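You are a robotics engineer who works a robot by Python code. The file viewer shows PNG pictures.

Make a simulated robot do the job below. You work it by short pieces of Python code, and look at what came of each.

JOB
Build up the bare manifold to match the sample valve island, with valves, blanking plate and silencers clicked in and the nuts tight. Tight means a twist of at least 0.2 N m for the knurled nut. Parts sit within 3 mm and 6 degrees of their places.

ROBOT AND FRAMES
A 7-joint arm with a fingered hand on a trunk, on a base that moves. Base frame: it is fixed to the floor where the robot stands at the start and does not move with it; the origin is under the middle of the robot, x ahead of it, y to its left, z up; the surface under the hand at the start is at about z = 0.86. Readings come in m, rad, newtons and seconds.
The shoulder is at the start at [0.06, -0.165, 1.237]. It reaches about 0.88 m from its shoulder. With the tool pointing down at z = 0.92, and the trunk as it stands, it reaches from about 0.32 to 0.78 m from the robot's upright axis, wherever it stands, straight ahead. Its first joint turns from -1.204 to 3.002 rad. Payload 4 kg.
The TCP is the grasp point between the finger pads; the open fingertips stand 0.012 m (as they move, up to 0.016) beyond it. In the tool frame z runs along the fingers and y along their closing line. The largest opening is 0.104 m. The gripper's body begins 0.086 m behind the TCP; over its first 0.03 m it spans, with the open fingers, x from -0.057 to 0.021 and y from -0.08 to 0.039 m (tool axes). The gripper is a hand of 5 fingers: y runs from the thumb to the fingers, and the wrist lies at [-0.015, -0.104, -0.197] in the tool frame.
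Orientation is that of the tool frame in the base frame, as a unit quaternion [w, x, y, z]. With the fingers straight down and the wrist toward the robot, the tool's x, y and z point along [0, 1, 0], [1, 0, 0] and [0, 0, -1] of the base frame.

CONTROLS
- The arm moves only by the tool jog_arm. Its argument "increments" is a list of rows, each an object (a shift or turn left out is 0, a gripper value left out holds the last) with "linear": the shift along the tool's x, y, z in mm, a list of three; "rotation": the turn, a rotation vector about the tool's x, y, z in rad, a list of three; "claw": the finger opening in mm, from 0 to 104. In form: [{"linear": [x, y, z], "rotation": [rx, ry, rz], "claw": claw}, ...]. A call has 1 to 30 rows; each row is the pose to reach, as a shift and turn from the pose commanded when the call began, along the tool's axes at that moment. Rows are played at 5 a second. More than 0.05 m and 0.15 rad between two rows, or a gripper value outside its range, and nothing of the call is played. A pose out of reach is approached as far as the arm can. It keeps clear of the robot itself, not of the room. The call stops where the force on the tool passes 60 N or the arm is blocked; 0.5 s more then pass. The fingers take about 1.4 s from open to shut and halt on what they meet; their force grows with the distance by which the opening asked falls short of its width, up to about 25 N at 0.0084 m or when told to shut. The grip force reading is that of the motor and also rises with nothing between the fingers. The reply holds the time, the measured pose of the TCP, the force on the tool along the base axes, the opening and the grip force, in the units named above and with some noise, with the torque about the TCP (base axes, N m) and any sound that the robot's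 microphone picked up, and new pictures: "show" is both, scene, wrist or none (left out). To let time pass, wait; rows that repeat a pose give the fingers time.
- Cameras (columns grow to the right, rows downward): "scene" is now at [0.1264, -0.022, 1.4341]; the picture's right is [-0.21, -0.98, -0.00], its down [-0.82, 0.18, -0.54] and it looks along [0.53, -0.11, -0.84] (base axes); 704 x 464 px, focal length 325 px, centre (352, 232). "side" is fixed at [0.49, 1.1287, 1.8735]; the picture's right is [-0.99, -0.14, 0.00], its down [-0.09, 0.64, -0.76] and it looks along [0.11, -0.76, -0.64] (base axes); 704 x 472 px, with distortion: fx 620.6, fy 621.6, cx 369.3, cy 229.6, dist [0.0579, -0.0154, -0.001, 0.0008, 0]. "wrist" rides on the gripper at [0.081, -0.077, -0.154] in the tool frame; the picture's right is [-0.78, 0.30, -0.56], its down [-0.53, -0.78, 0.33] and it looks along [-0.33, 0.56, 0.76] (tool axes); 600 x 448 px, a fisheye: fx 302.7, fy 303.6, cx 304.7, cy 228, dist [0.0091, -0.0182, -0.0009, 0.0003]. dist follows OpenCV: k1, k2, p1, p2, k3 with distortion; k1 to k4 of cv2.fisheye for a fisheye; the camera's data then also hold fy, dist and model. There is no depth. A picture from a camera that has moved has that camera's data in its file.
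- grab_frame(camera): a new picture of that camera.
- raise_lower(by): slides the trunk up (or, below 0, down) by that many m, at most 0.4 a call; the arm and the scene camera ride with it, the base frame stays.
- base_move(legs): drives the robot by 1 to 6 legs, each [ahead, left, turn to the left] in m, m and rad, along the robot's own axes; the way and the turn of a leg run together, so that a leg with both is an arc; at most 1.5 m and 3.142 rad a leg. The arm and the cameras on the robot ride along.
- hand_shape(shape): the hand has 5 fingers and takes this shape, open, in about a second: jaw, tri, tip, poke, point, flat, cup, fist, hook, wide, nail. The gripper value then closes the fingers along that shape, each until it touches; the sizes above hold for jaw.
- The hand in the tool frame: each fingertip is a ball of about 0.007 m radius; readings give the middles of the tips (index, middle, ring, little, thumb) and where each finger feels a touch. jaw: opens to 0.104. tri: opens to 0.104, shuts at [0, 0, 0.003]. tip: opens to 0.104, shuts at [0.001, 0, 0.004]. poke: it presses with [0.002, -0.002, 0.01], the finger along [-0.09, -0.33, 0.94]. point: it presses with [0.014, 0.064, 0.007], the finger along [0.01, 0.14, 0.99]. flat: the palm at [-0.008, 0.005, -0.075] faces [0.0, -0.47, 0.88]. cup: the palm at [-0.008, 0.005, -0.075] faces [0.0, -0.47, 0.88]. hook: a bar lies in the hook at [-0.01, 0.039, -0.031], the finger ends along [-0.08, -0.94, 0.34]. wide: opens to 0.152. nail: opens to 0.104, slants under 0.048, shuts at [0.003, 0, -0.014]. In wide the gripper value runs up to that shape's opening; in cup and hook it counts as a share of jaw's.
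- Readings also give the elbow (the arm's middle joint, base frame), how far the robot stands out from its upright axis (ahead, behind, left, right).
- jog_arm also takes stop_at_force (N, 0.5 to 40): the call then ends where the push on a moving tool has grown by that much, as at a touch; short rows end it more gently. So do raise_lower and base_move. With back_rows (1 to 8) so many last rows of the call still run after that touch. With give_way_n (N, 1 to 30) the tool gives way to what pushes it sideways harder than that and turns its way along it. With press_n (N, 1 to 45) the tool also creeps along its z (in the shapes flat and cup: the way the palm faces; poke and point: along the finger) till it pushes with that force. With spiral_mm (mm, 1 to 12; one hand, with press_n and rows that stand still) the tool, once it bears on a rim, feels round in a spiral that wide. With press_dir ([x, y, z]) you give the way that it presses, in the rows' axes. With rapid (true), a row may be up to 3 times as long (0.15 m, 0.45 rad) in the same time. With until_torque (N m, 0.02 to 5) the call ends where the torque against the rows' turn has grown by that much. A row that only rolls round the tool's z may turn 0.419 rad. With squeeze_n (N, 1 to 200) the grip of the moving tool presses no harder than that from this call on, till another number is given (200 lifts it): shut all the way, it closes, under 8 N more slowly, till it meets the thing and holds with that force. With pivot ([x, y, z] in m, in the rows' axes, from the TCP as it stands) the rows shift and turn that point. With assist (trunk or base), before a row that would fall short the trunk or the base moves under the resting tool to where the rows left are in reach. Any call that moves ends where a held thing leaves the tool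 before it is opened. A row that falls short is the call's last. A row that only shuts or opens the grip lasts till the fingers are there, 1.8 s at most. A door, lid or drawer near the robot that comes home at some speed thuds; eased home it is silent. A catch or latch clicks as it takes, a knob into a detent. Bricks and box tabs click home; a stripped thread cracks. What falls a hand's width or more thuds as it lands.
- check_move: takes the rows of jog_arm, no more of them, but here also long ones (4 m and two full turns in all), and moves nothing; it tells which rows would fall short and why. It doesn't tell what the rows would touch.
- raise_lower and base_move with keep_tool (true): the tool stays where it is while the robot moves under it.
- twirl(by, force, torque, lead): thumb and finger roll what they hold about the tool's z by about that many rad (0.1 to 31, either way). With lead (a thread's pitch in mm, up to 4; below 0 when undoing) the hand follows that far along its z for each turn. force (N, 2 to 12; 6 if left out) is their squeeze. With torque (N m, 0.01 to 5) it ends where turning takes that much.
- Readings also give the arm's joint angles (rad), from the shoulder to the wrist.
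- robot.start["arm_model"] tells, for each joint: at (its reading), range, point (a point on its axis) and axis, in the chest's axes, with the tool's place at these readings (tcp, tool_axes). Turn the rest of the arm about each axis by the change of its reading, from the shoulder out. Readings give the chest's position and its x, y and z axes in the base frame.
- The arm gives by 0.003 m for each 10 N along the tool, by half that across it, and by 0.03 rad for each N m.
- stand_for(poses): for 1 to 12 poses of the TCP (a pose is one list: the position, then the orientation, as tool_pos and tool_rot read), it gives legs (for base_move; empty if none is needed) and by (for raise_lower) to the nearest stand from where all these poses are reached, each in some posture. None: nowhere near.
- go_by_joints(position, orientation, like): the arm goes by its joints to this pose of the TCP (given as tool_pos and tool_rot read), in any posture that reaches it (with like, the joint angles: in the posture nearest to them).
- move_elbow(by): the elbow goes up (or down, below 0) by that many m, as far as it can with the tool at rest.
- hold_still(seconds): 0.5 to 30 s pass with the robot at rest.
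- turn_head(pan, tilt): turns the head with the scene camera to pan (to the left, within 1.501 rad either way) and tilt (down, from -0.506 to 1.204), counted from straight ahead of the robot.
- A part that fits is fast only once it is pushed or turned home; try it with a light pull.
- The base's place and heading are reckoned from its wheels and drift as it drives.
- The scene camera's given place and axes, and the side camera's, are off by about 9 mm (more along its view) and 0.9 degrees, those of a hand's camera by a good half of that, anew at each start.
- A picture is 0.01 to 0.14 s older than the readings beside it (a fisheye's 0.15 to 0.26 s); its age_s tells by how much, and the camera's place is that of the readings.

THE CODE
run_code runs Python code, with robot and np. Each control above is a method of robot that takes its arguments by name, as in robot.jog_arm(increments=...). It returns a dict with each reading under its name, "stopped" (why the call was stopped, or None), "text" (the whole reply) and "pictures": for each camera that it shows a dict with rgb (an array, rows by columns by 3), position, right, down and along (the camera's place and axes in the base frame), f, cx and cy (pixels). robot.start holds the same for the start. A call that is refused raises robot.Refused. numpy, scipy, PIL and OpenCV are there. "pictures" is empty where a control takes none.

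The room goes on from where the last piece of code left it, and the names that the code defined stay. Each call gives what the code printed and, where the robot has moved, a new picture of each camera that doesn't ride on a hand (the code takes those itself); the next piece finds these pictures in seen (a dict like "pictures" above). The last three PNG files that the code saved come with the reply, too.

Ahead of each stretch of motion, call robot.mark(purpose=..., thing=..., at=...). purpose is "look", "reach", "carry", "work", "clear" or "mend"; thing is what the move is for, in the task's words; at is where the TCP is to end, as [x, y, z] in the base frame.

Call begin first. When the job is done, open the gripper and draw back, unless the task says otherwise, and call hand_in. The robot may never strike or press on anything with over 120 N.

Request:
begin()

```text
The code runs in /workdir/runs/start0.
time: 0.0
tool_pos: [0.439, -0.4975, 1.1291]
tool_rot: [0.0, 0.707, 0.707, 0.0]
force: [0.8, 0.8, -0.6]
ft_torque: [0.02, 0.01, 0.03]
width: 0.1035
grasp_force: 0.1
shape: jaw
fingertips: [[0.0064, 0.0581, 0.0032], [-0.0102, 0.0588, 0.004], [-0.0281, 0.0585, 0.0004], [-0.0428, 0.0573, -0.0197], [0.0002, -0.0595, 0.0024]]
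joint angles: [0.838, 1.829, -0.73, 1.775, 1.74, -1.011, 0.035]
elbow: [0.013, -0.4944, 1.2989]
trunk travel left (down, up): [-0.732, 0.178]
robot x, y, heading: [-0.0058, 0.0002, 0.002]
stands out: [0.516, 0.24, 0.24, 0.572]
chest position: [0.0015, -0.0047, 1.2378]
chest axes: [[1.0, 0.0, -0.0009], [0.0, 1.0, 0.0043], [0.0009, -0.0043, 1.0]]
head pan, tilt: [-0.208, 0.998]
at 0 s; pictures: scene, side
```

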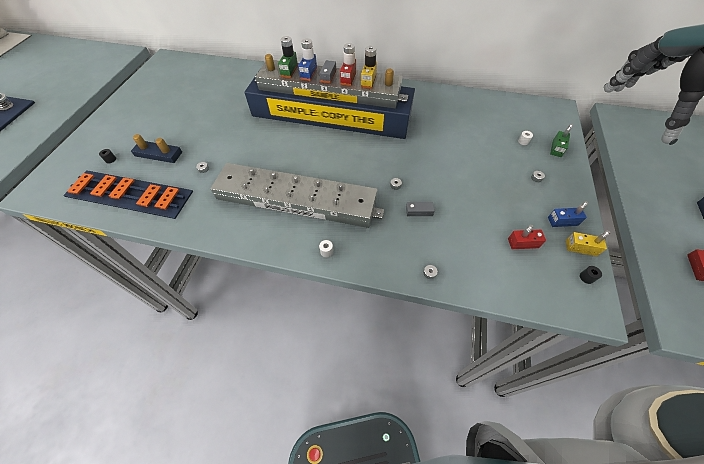

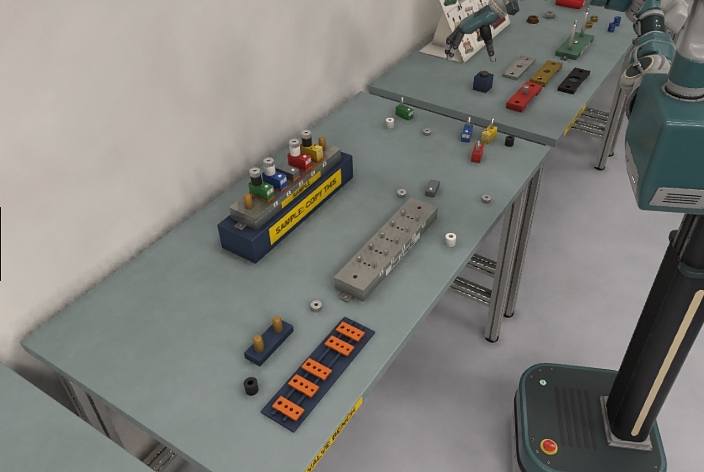

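```python
import numpy as np, cv2
from PIL import Image
print(robot.start.keys())
for k,v in robot.start['pictures'].items():
    print(k,{a:(b if a!='rgb' else b.shape) for a,b in v.items()})
print(robot.start['arm_model'])
def crop(img,x0,y0,x1,y1,s,name):
    c=img[y0:y1,x0:x1]
    c=cv2.resize(c,None,fx=s,fy=s,interpolation=cv2.INTER_CUBIC)
    Image.fromarray(c).save(name)
sc=robot.start['pictures']['scene']['rgb']; sd=robot.start['pictures']['side']['rgb']
crop(sc,230,20,430,150,6,'a.png')
crop(sc,50,120,450,290,3,'b.png')
crop(sd,200,110,380,270,6,'c.png')
```

```text
dict_keys(['stopped', 'text', 'time', 'tool_pos', 'tool_rot', 'force', 'ft_torque', 'width', 'grasp_force', 'shape', 'fingertips', 'joint angles', 'elbow', 'trunk travel left (down, up)', 'robot x, y, heading', 'stands out', 'chest position', 'chest axes', 'head pan, tilt', 'pictures', 'arm_model'])
scene {'position': array([ 0.1264, -0.022 ,  1.4341]), 'right': array([-0.2062, -0.9785, -0.004 ]), 'down': array([-0.8233,  0.1757, -0.5398]), 'along': array([ 0.5289, -0.108 , -0.8418]), 'f': 325.2, 'cx': 352.0, 'cy': 232.0, 'age_s': 0.047, 'rgb': (464, 704, 3)}
wrist {'position': array([ 0.363 , -0.4173,  1.2843]), 'right': array([ 0.296 , -0.7771,  0.5554]), 'down': array([-0.7774, -0.5338, -0.3326]), 'along': array([ 0.555 , -0.3333, -0.7622]), 'f': 302.7, 'cx': 304.7, 'cy': 228.0, 'fy': 303.6, 'dist': array([ 0.0091, -0.0182, -0.0009,  0.0003]), 'model': 'fisheye', 'age_s': 0.21, 'rgb': (448, 600, 3)}
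side {'position': array([0.49  , 1.1287, 1.8735]), 'right': array([-0.9903, -0.139 ,  0.    ]), 'down': array([-0.0896,  0.6379, -0.7649]), 'along': array([ 0.1063, -0.7574, -0.6442]), 'f': 620.6, 'cx': 369.3, 'cy': 229.6, 'fy': 621.6, 'dist': array([ 0.0579, -0.0154, -0.001 ,  0.0008,  0.    ]), 'model': 'radial', 'age_s': 0.026, 'rgb': (472, 704, 3)}
{'at': [0.83776, 1.82911, -0.72937, 1.77483, 1.74079, -1.01124, 0.03421], 'range': [[-1.15192, 2.96706], [-0.40143, 2.56563], [-2.56563, 2.56563], [0.03491, 2.51327], [-2.86234, 2.86234], [-2.00713, 2.00713], [-3.00197, 3.00197]], 'point': [[0.0588, -0.0897, 0.0004], [0.0588, -0.1597, 0.0007], [0.0395, -0.2582, 0.0185], [0.0138, -0.4915, 0.0626], [0.116, -0.5081, 0.0754], [0.3327, -0.5016, 0.0943], [0.3659, -0.502, 0.0504]], 'axis': [[0.0, -1.0, 0.0043], [-0.6684, -0.0032, -0.7438], [-0.1899, -0.9661, 0.1748], [-0.0908, 0.1946, 0.9767], [0.9958, 0.0297, 0.0867], [0.0273, -0.9992, 0.0285], [0.6027, -0.0063, -0.7979]], 'slides': [False, False, False, False, False, False, False], 'tcp': [0.4374, -0.4882, -0.103], 'tool_axes': [[0.0, 1.0, -0.0079], [1.0, 0.0, 0.0011], [0.0011, -0.0079, -1.0]]}
at 0 s; pictures: a.png, b.png, c.png
```

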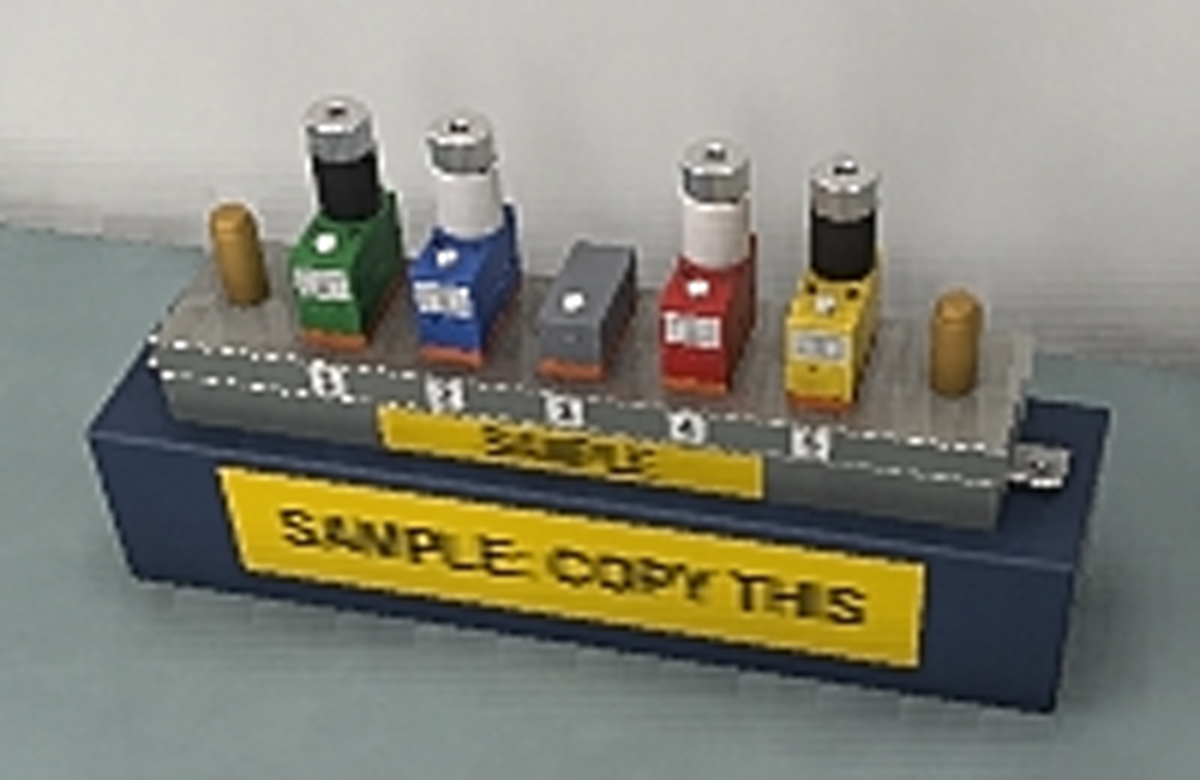

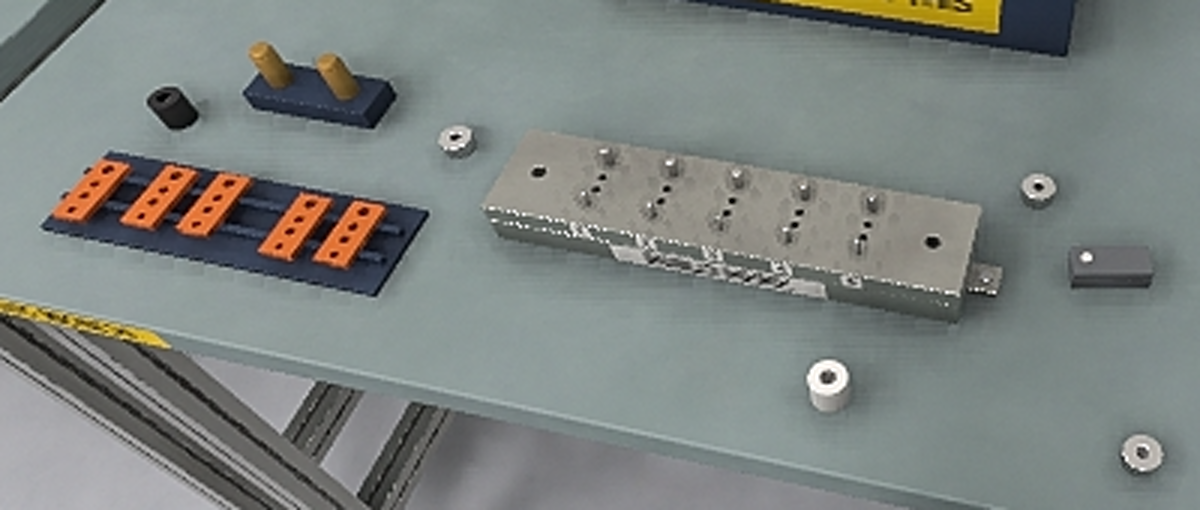

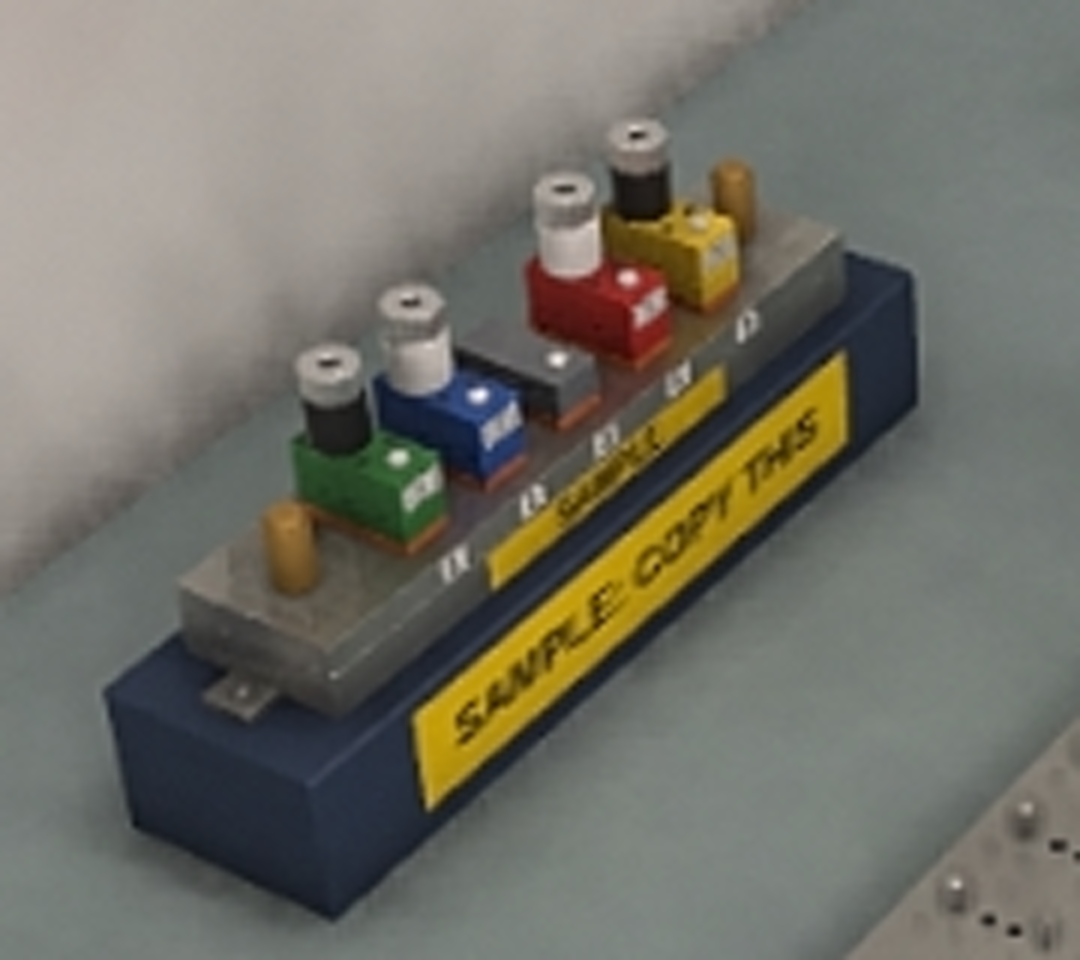

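```python
crop(sc,480,100,640,300,5,'a.png')
crop(sd,225,170,510,440,4,'b.png')
wr=robot.start['pictures']['wrist']['rgb']
crop(wr,0,0,600,448,2,'c.png')
print(robot.start['text'])
```

```text
time: 0.0
tool_pos: [0.439, -0.4975, 1.1291]
tool_rot: [0.0, 0.707, 0.707, 0.0]
force: [0.8, 0.8, -0.6]
ft_torque: [0.02, 0.01, 0.03]
width: 0.1035
grasp_force: 0.1
shape: jaw
fingertips: [[0.0064, 0.0581, 0.0032], [-0.0102, 0.0588, 0.004], [-0.0281, 0.0585, 0.0004], [-0.0428, 0.0573, -0.0197], [0.0002, -0.0595, 0.0024]]
joint angles: [0.838, 1.829, -0.73, 1.775, 1.74, -1.011, 0.035]
elbow: [0.013, -0.4944, 1.2989]
trunk travel left (down, up): [-0.732, 0.178]
robot x, y, heading: [-0.0058, 0.0002, 0.002]
stands out: [0.516, 0.24, 0.24, 0.572]
chest position: [0.0015, -0.0047, 1.2378]
chest axes: [[1.0, 0.0, -0.0009], [0.0, 1.0, 0.0043], [0.0009, -0.0043, 1.0]]
head pan, tilt: [-0.208, 0.998]
at 0 s; pictures: a.png, b.png, c.png
```

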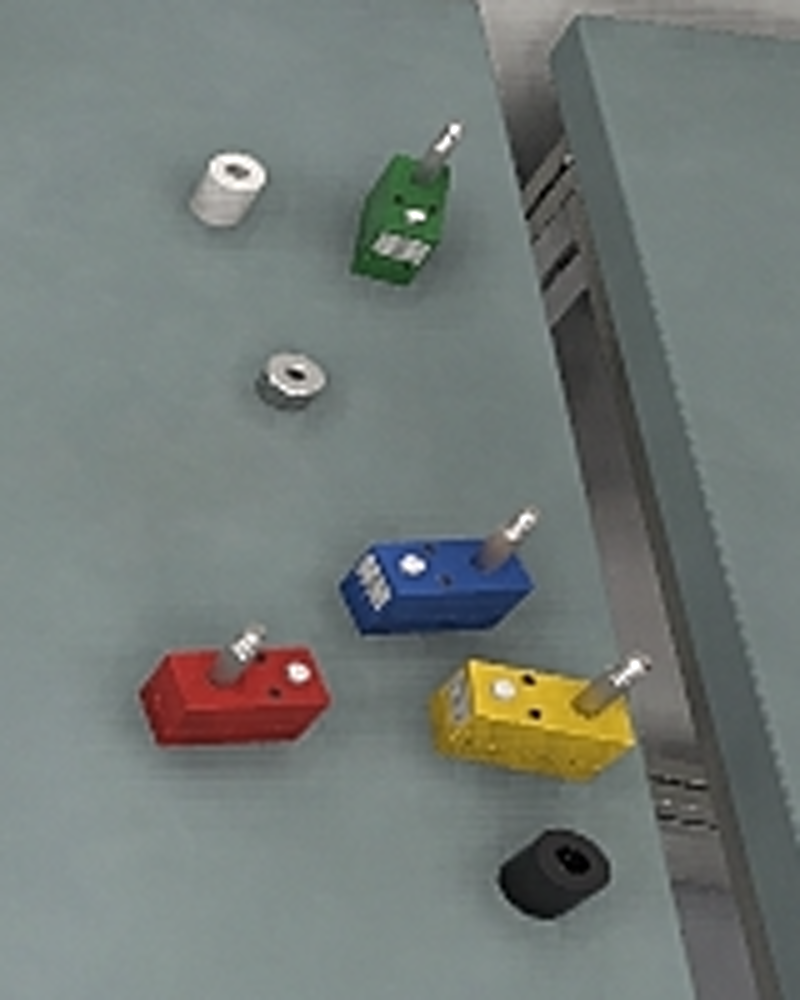

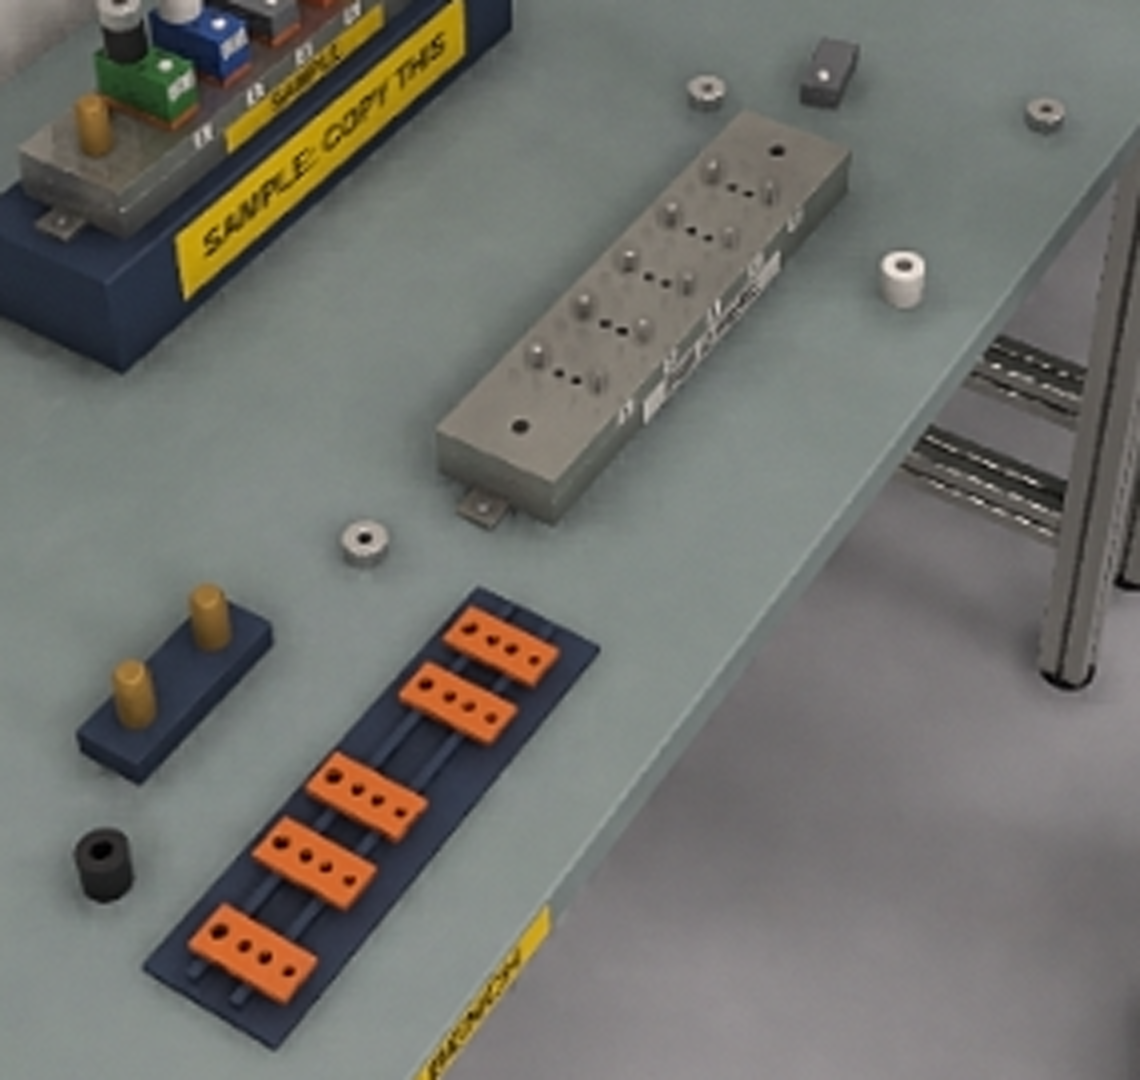

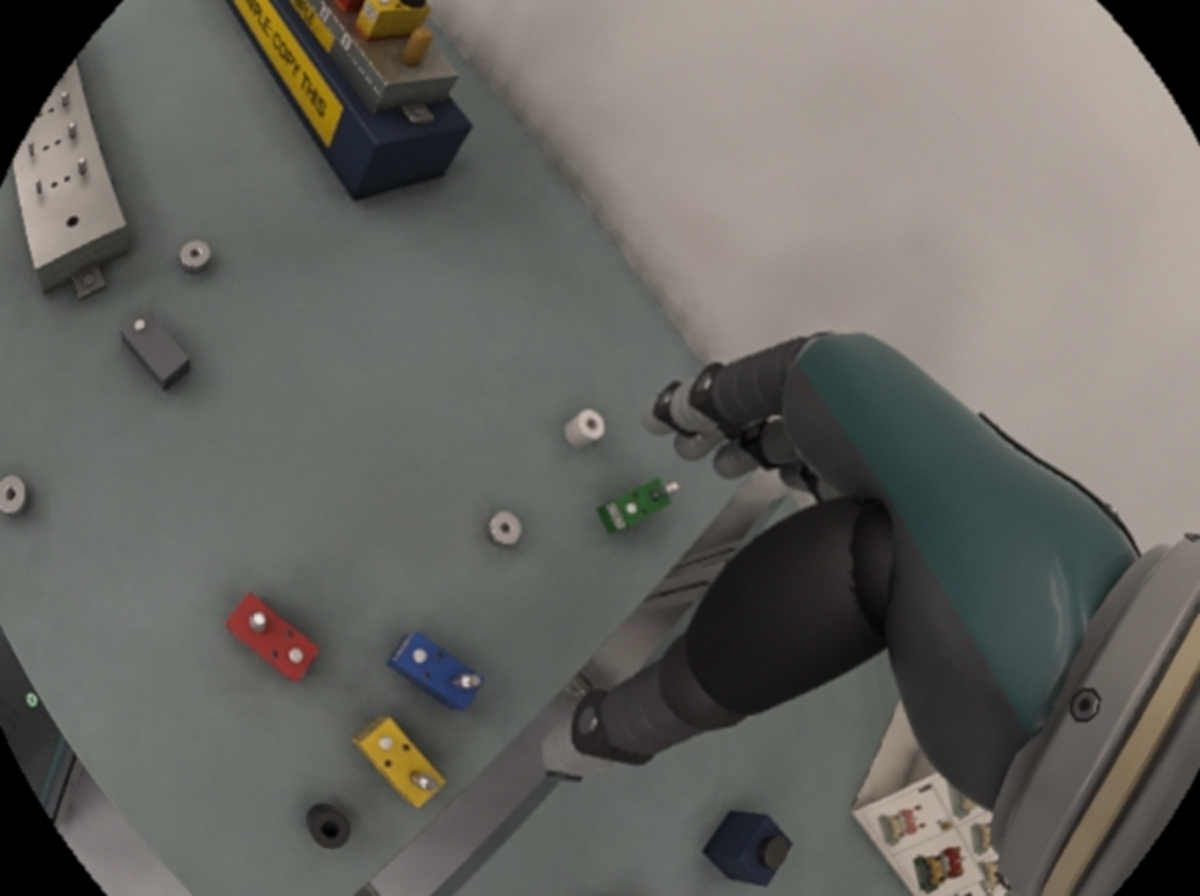

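```python
from scipy.spatial.transform import Rotation as Rot
from scipy.optimize import least_squares
np.set_printoptions(precision=4,suppress=True,linewidth=160)
def camR(c):
    R=np.stack([c['right'],c['down'],c['along']],1).astype(float)
    U,_,Vt=np.linalg.svd(R); return U@Vt
def proj(c,P):
    P=np.atleast_2d(P).astype(float)
    q=(P-c['position'])@camR(c)
    fy=c.get('fy',c['f']); m=c.get('model')
    if m=='fisheye':
        r=np.hypot(q[:,0],q[:,1]); th=np.arctan2(r,q[:,2]); k=c['dist']
        td=th*(1+k[0]*th**2+k[1]*th**4+k[2]*th**6+k[3]*th**8)
        x=q[:,0]/np.maximum(r,1e-12)*td; y=q[:,1]/np.maximum(r,1e-12)*td
    else:
        x=q[:,0]/q[:,2]; y=q[:,1]/q[:,2]
        if m=='radial':
            k1,k2,p1,p2,k3=c['dist']; r2=x*x+y*y; g=1+k1*r2+k2*r2*r2+k3*r2**3
            x,y=x*g+2*p1*x*y+p2*(r2+2*x*x), y*g+p1*(r2+2*y*y)+2*p2*x*y
    return np.stack([c['f']*x+c['cx'],fy*y+c['cy']],1)
def ray(c,uv):
    uv=np.atleast_2d(uv).astype(float)
    fy=c.get('fy',c['f']); m=c.get('model')
    x=(uv[:,0]-c['cx'])/c['f']; y=(uv[:,1]-c['cy'])/fy
    if m=='fisheye':
        td=np.hypot(x,y); th=td.copy(); k=c['dist']
        for i in range(20): th=td/(1+k[0]*th**2+k[1]*th**4+k[2]*th**6+k[3]*th**8)
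        s=np.sin(th)/np.maximum(td,1e-12); d=np.stack([x*s,y*s,np.cos(th)],1)
    else:
        if m=='radial':
            k1,k2,p1,p2,k3=c['dist']; x0,y0=x.copy(),y.copy()
            for i in range(20):
                r2=x*x+y*y; g=1+k1*r2+k2*r2*r2+k3*r2**3
                x,y=(x0-2*p1*x*y-p2*(r2+2*x*x))/g,(y0-p1*(r2+2*y*y)-2*p2*x*y)/g
        d=np.stack([x,y,np.ones_like(x)],1); d/=np.linalg.norm(d,axis=1)[:,None]
    return d@camR(c).T
def onz(c,uv,z):
    d=ray(c,uv); t=(z-c['position'][2])/d[:,2]
    return c['position']+d*t[:,None]
def tri(obs):
    A=np.zeros((3,3));b=np.zeros(3)
    for c,uv in obs:
        d=ray(c,uv)[0]; M=np.eye(3)-np.outer(d,d); A+=M; b+=M@c['position']
    P=np.linalg.solve(A,b)
    return P,[np.round(proj(c,P)[0]-uv,1) for c,uv in obs]
def grab(cam,n=4):
    fs=[]
    for i in range(n):
        r=robot.grab_frame(camera=cam); fs.append(r)
    return fs
r=robot.grab_frame(camera='scene'); print(r.keys()); print(r['text']); print({k:v for k,v in r['pictures']['scene'].items() if k!='rgb'})
```

```text
dict_keys(['stopped', 'text', 'taken', 'pictures'])
taken
{'position': array([ 0.1264, -0.022 ,  1.4341]), 'right': array([-0.2062, -0.9785, -0.004 ]), 'down': array([-0.8233,  0.1757, -0.5398]), 'along': array([ 0.5289, -0.108 , -0.8418]), 'f': 325.2, 'cx': 352.0, 'cy': 232.0, 'age_s': 0.047}
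at 0 s; pictures: none, as the robot has not moved
```

```python
def avg(cam,n=4):
    ps=[robot.grab_frame(camera=cam)['pictures'][cam] for i in range(n)]
    c=dict(ps[-1]); st=np.stack([p['rgb'].astype(np.float32) for p in ps])
    c['rgb']=np.clip(st.mean(0)+0.5,0,255).astype(np.uint8); c['sd']=st.std(0).mean()
    return c
S0=avg('scene',6); D0=avg('side',6); W0=avg('wrist',6)
print(S0['sd'],D0['sd'],W0['sd'])
def gcrop(c,x0,y0,x1,y1,s,name,pts=None,step=10,gamma=1.0):
    img=c['rgb'] if isinstance(c,dict) else c
    x0=int(max(0,x0));y0=int(max(0,y0));x1=int(min(img.shape[1],x1));y1=int(min(img.shape[0],y1))
    im=cv2.resize(img[y0:y1,x0:x1],None,fx=s,fy=s,interpolation=cv2.INTER_CUBIC)
    if gamma!=1.0: im=(255*(im/255.)**gamma).astype(np.uint8)
    im=np.ascontiguousarray(im)
    if step:
      for x in range((x0//step+1)*step,x1,step):
        X=int((x-x0+0.5)*s); cv2.line(im,(X,0),(X,8),(255,255,0),1); cv2.putText(im,str(x),(X-12,20),0,0.4,(255,255,0),1)
      for y in range((y0//step+1)*step,y1,step):
        Y=int((y-y0+0.5)*s); cv2.line(im,(0,Y),(8,Y),(255,255,0),1); cv2.putText(im,str(y),(10,Y+4),0,0.4,(255,255,0),1)
    if pts is not None:
        for p in np.atleast_2d(pts):
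            cv2.drawMarker(im,(int(round((p[0]-x0+0.5)*s-0.5)),int(round((p[1]-y0+0.5)*s-0.5))),(255,0,255),cv2.MARKER_CROSS,9,1)
    if name: Image.fromarray(im).save(name)
    return im
gcrop(S0,200,150,400,240,7,'a.png')
gcrop(D0,325,185,455,310,8,'b.png')
gcrop(W0,0,20,120,200,6,'c.png')
```

```text
0.71419704 0.6629245 3.2108097
at 0 s; pictures: a.png, b.png, c.png
```

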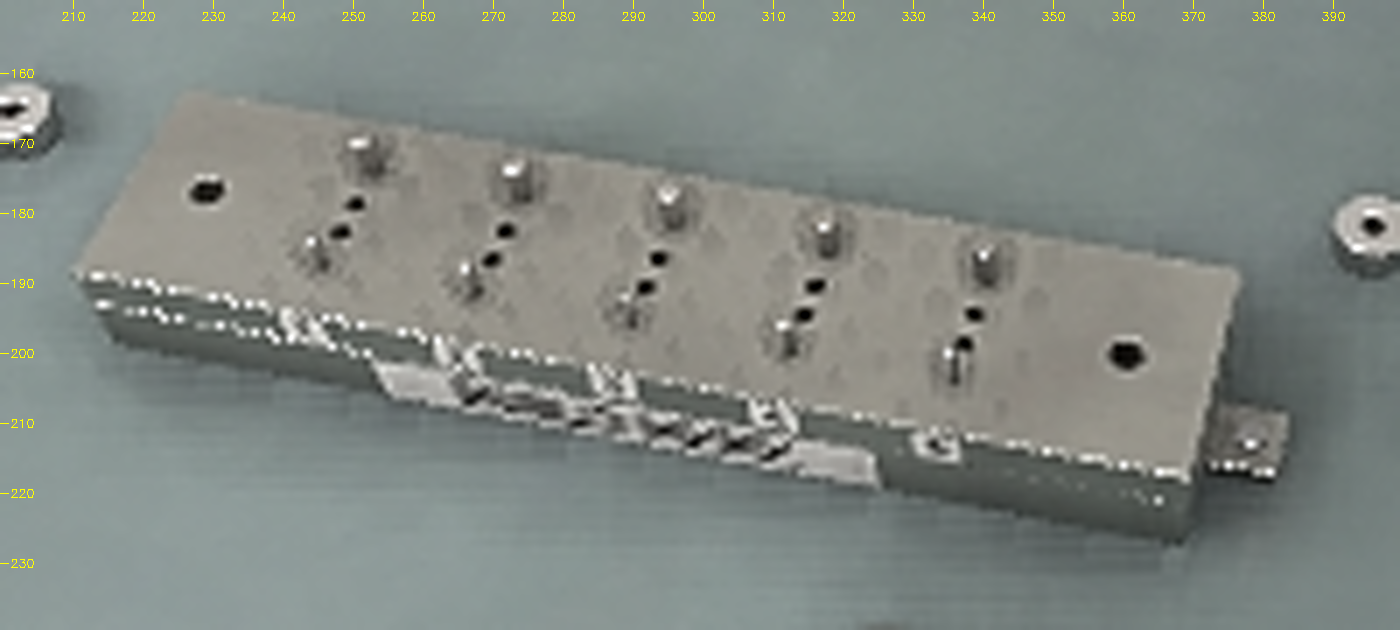

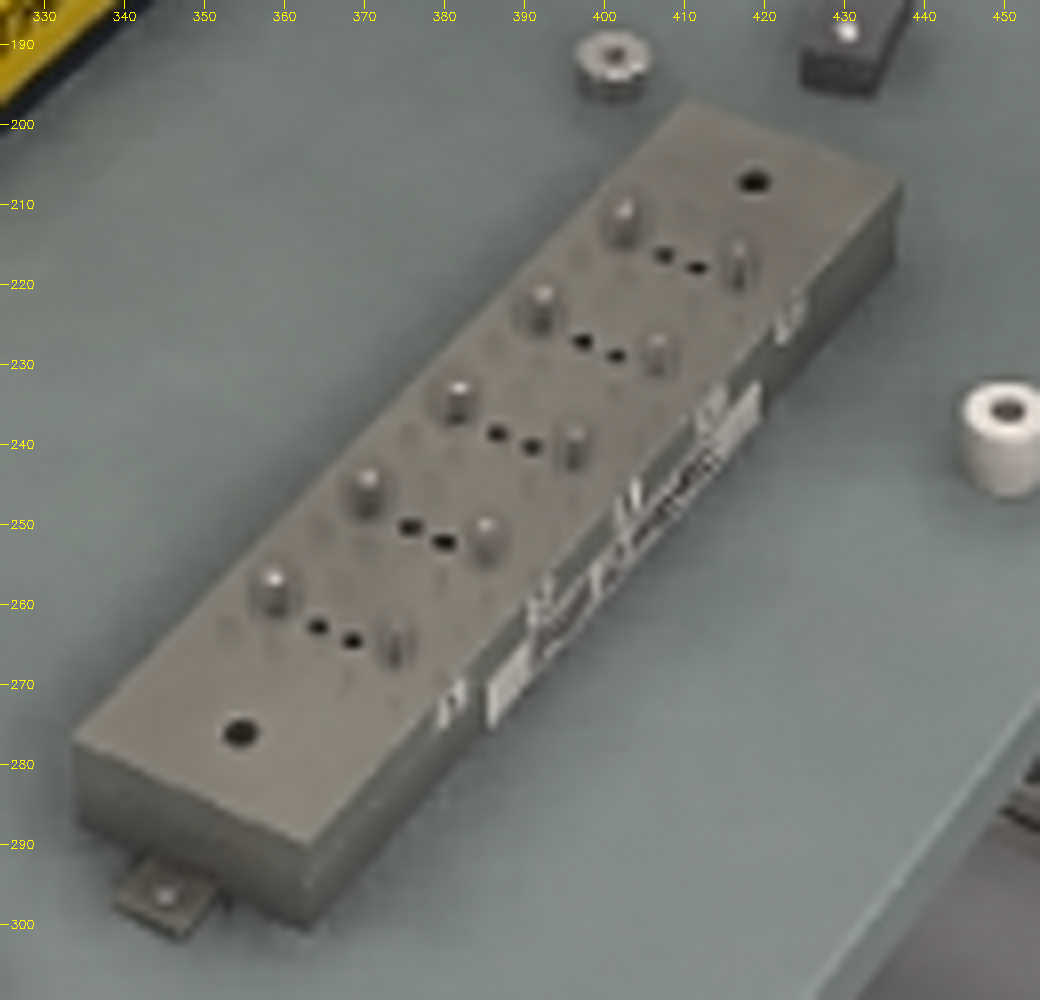

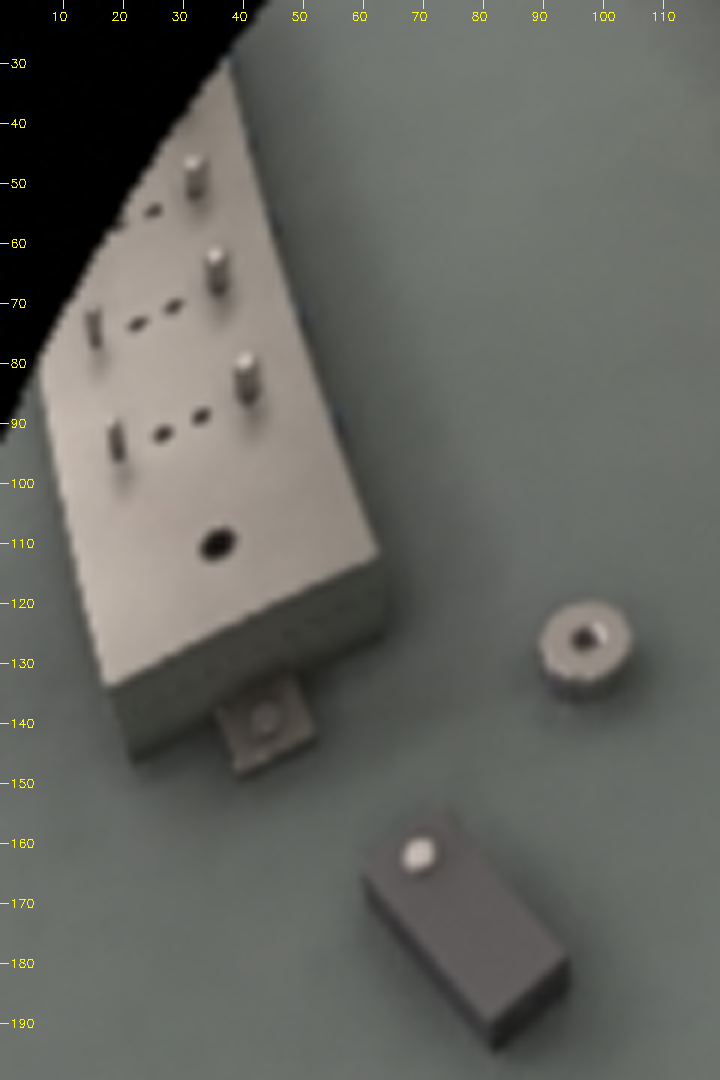

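```python
gcrop(S0,495,110,625,295,6,'a.png')
gcrop(D0,375,90,525,215,8,'b.png')
gcrop(W0,100,190,350,435,4.5,'c.png')
```

```text
at 0 s; pictures: a.png, b.png, c.png
```

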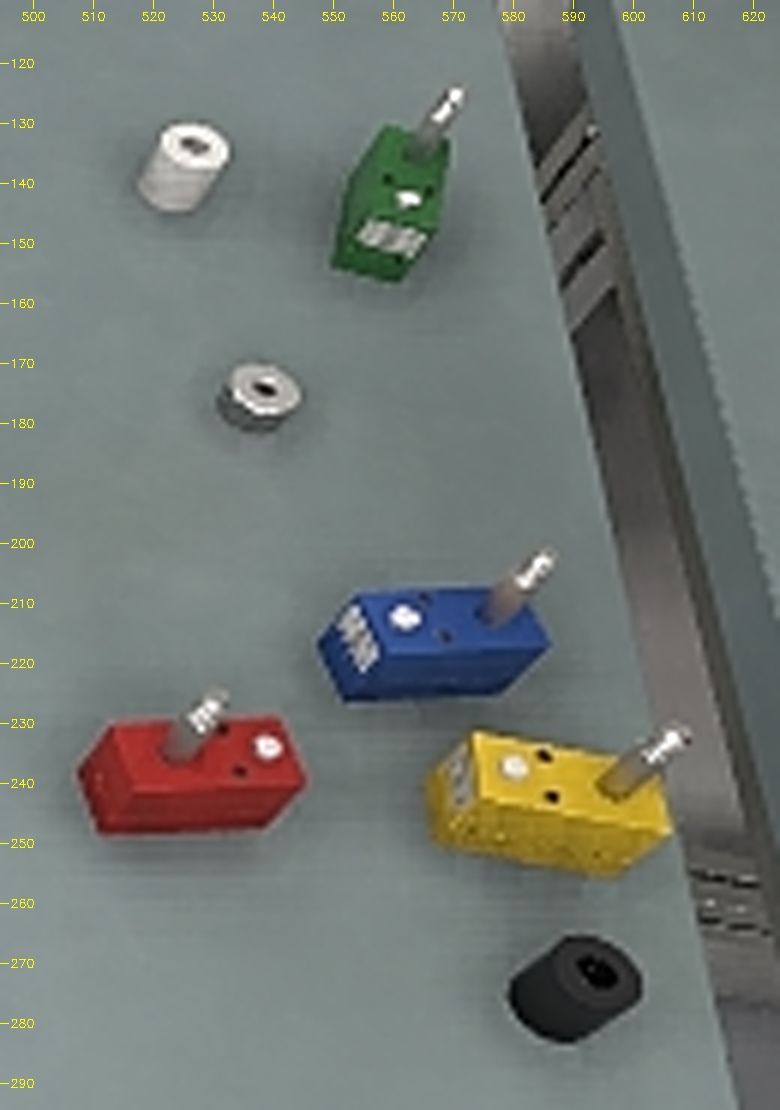

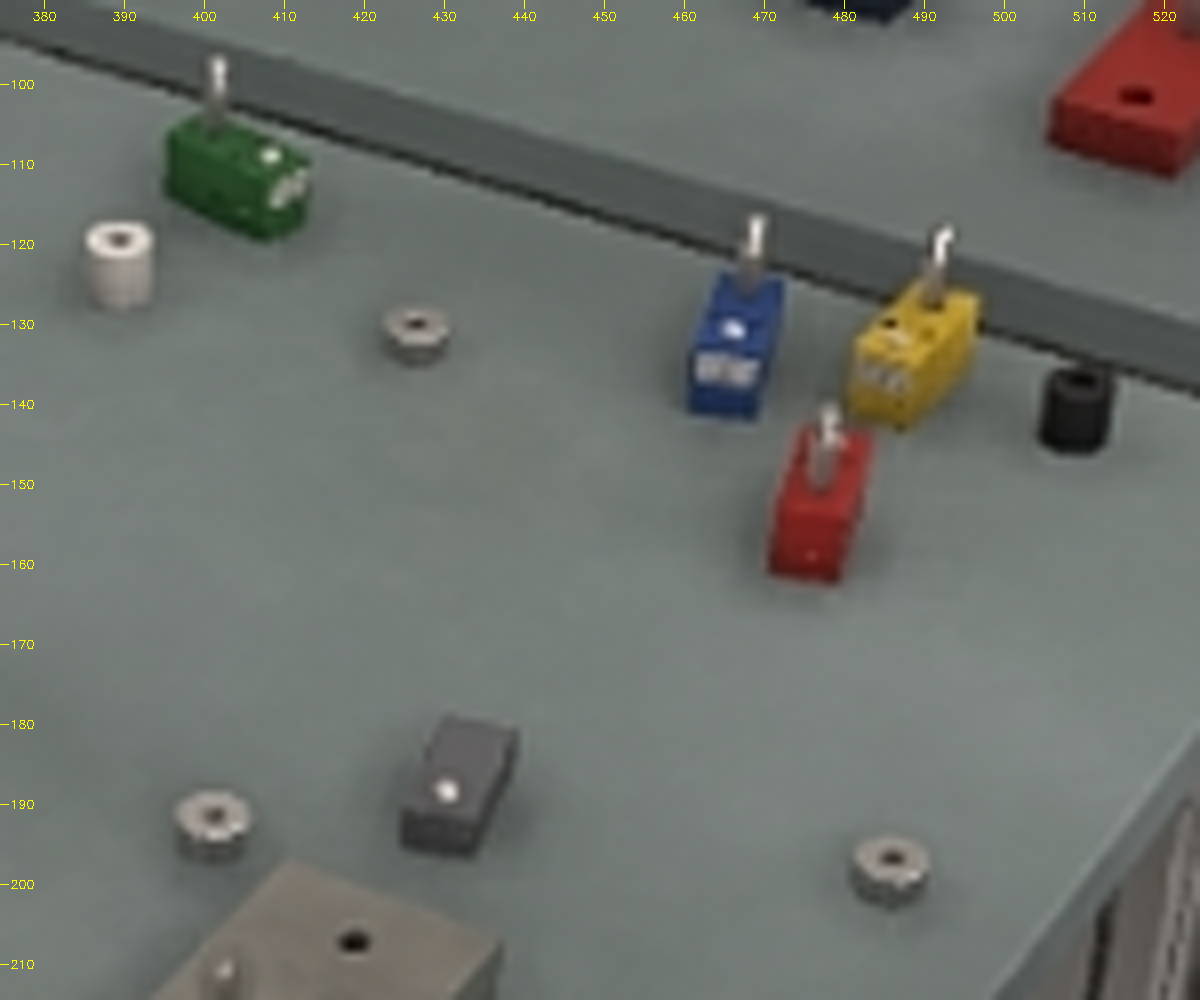

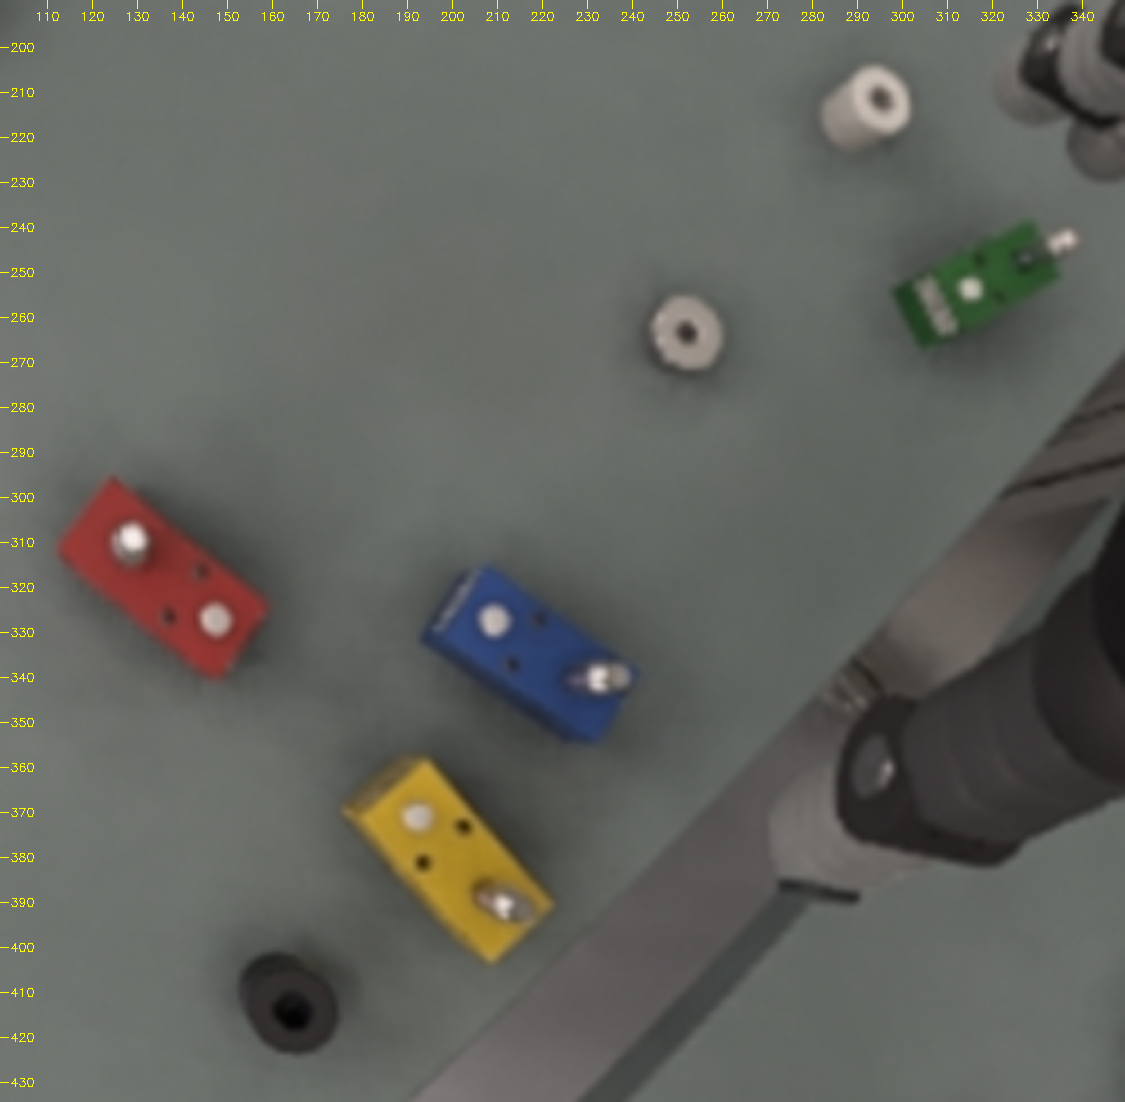

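```python
gcrop(S0,55,120,220,230,8,'a.png')
gcrop(D0,235,290,385,440,7,'b.png')
gcrop(S0,305,165,450,290,8,'c.png')
```

```text
at 0 s; pictures: a.png, b.png, c.png
```

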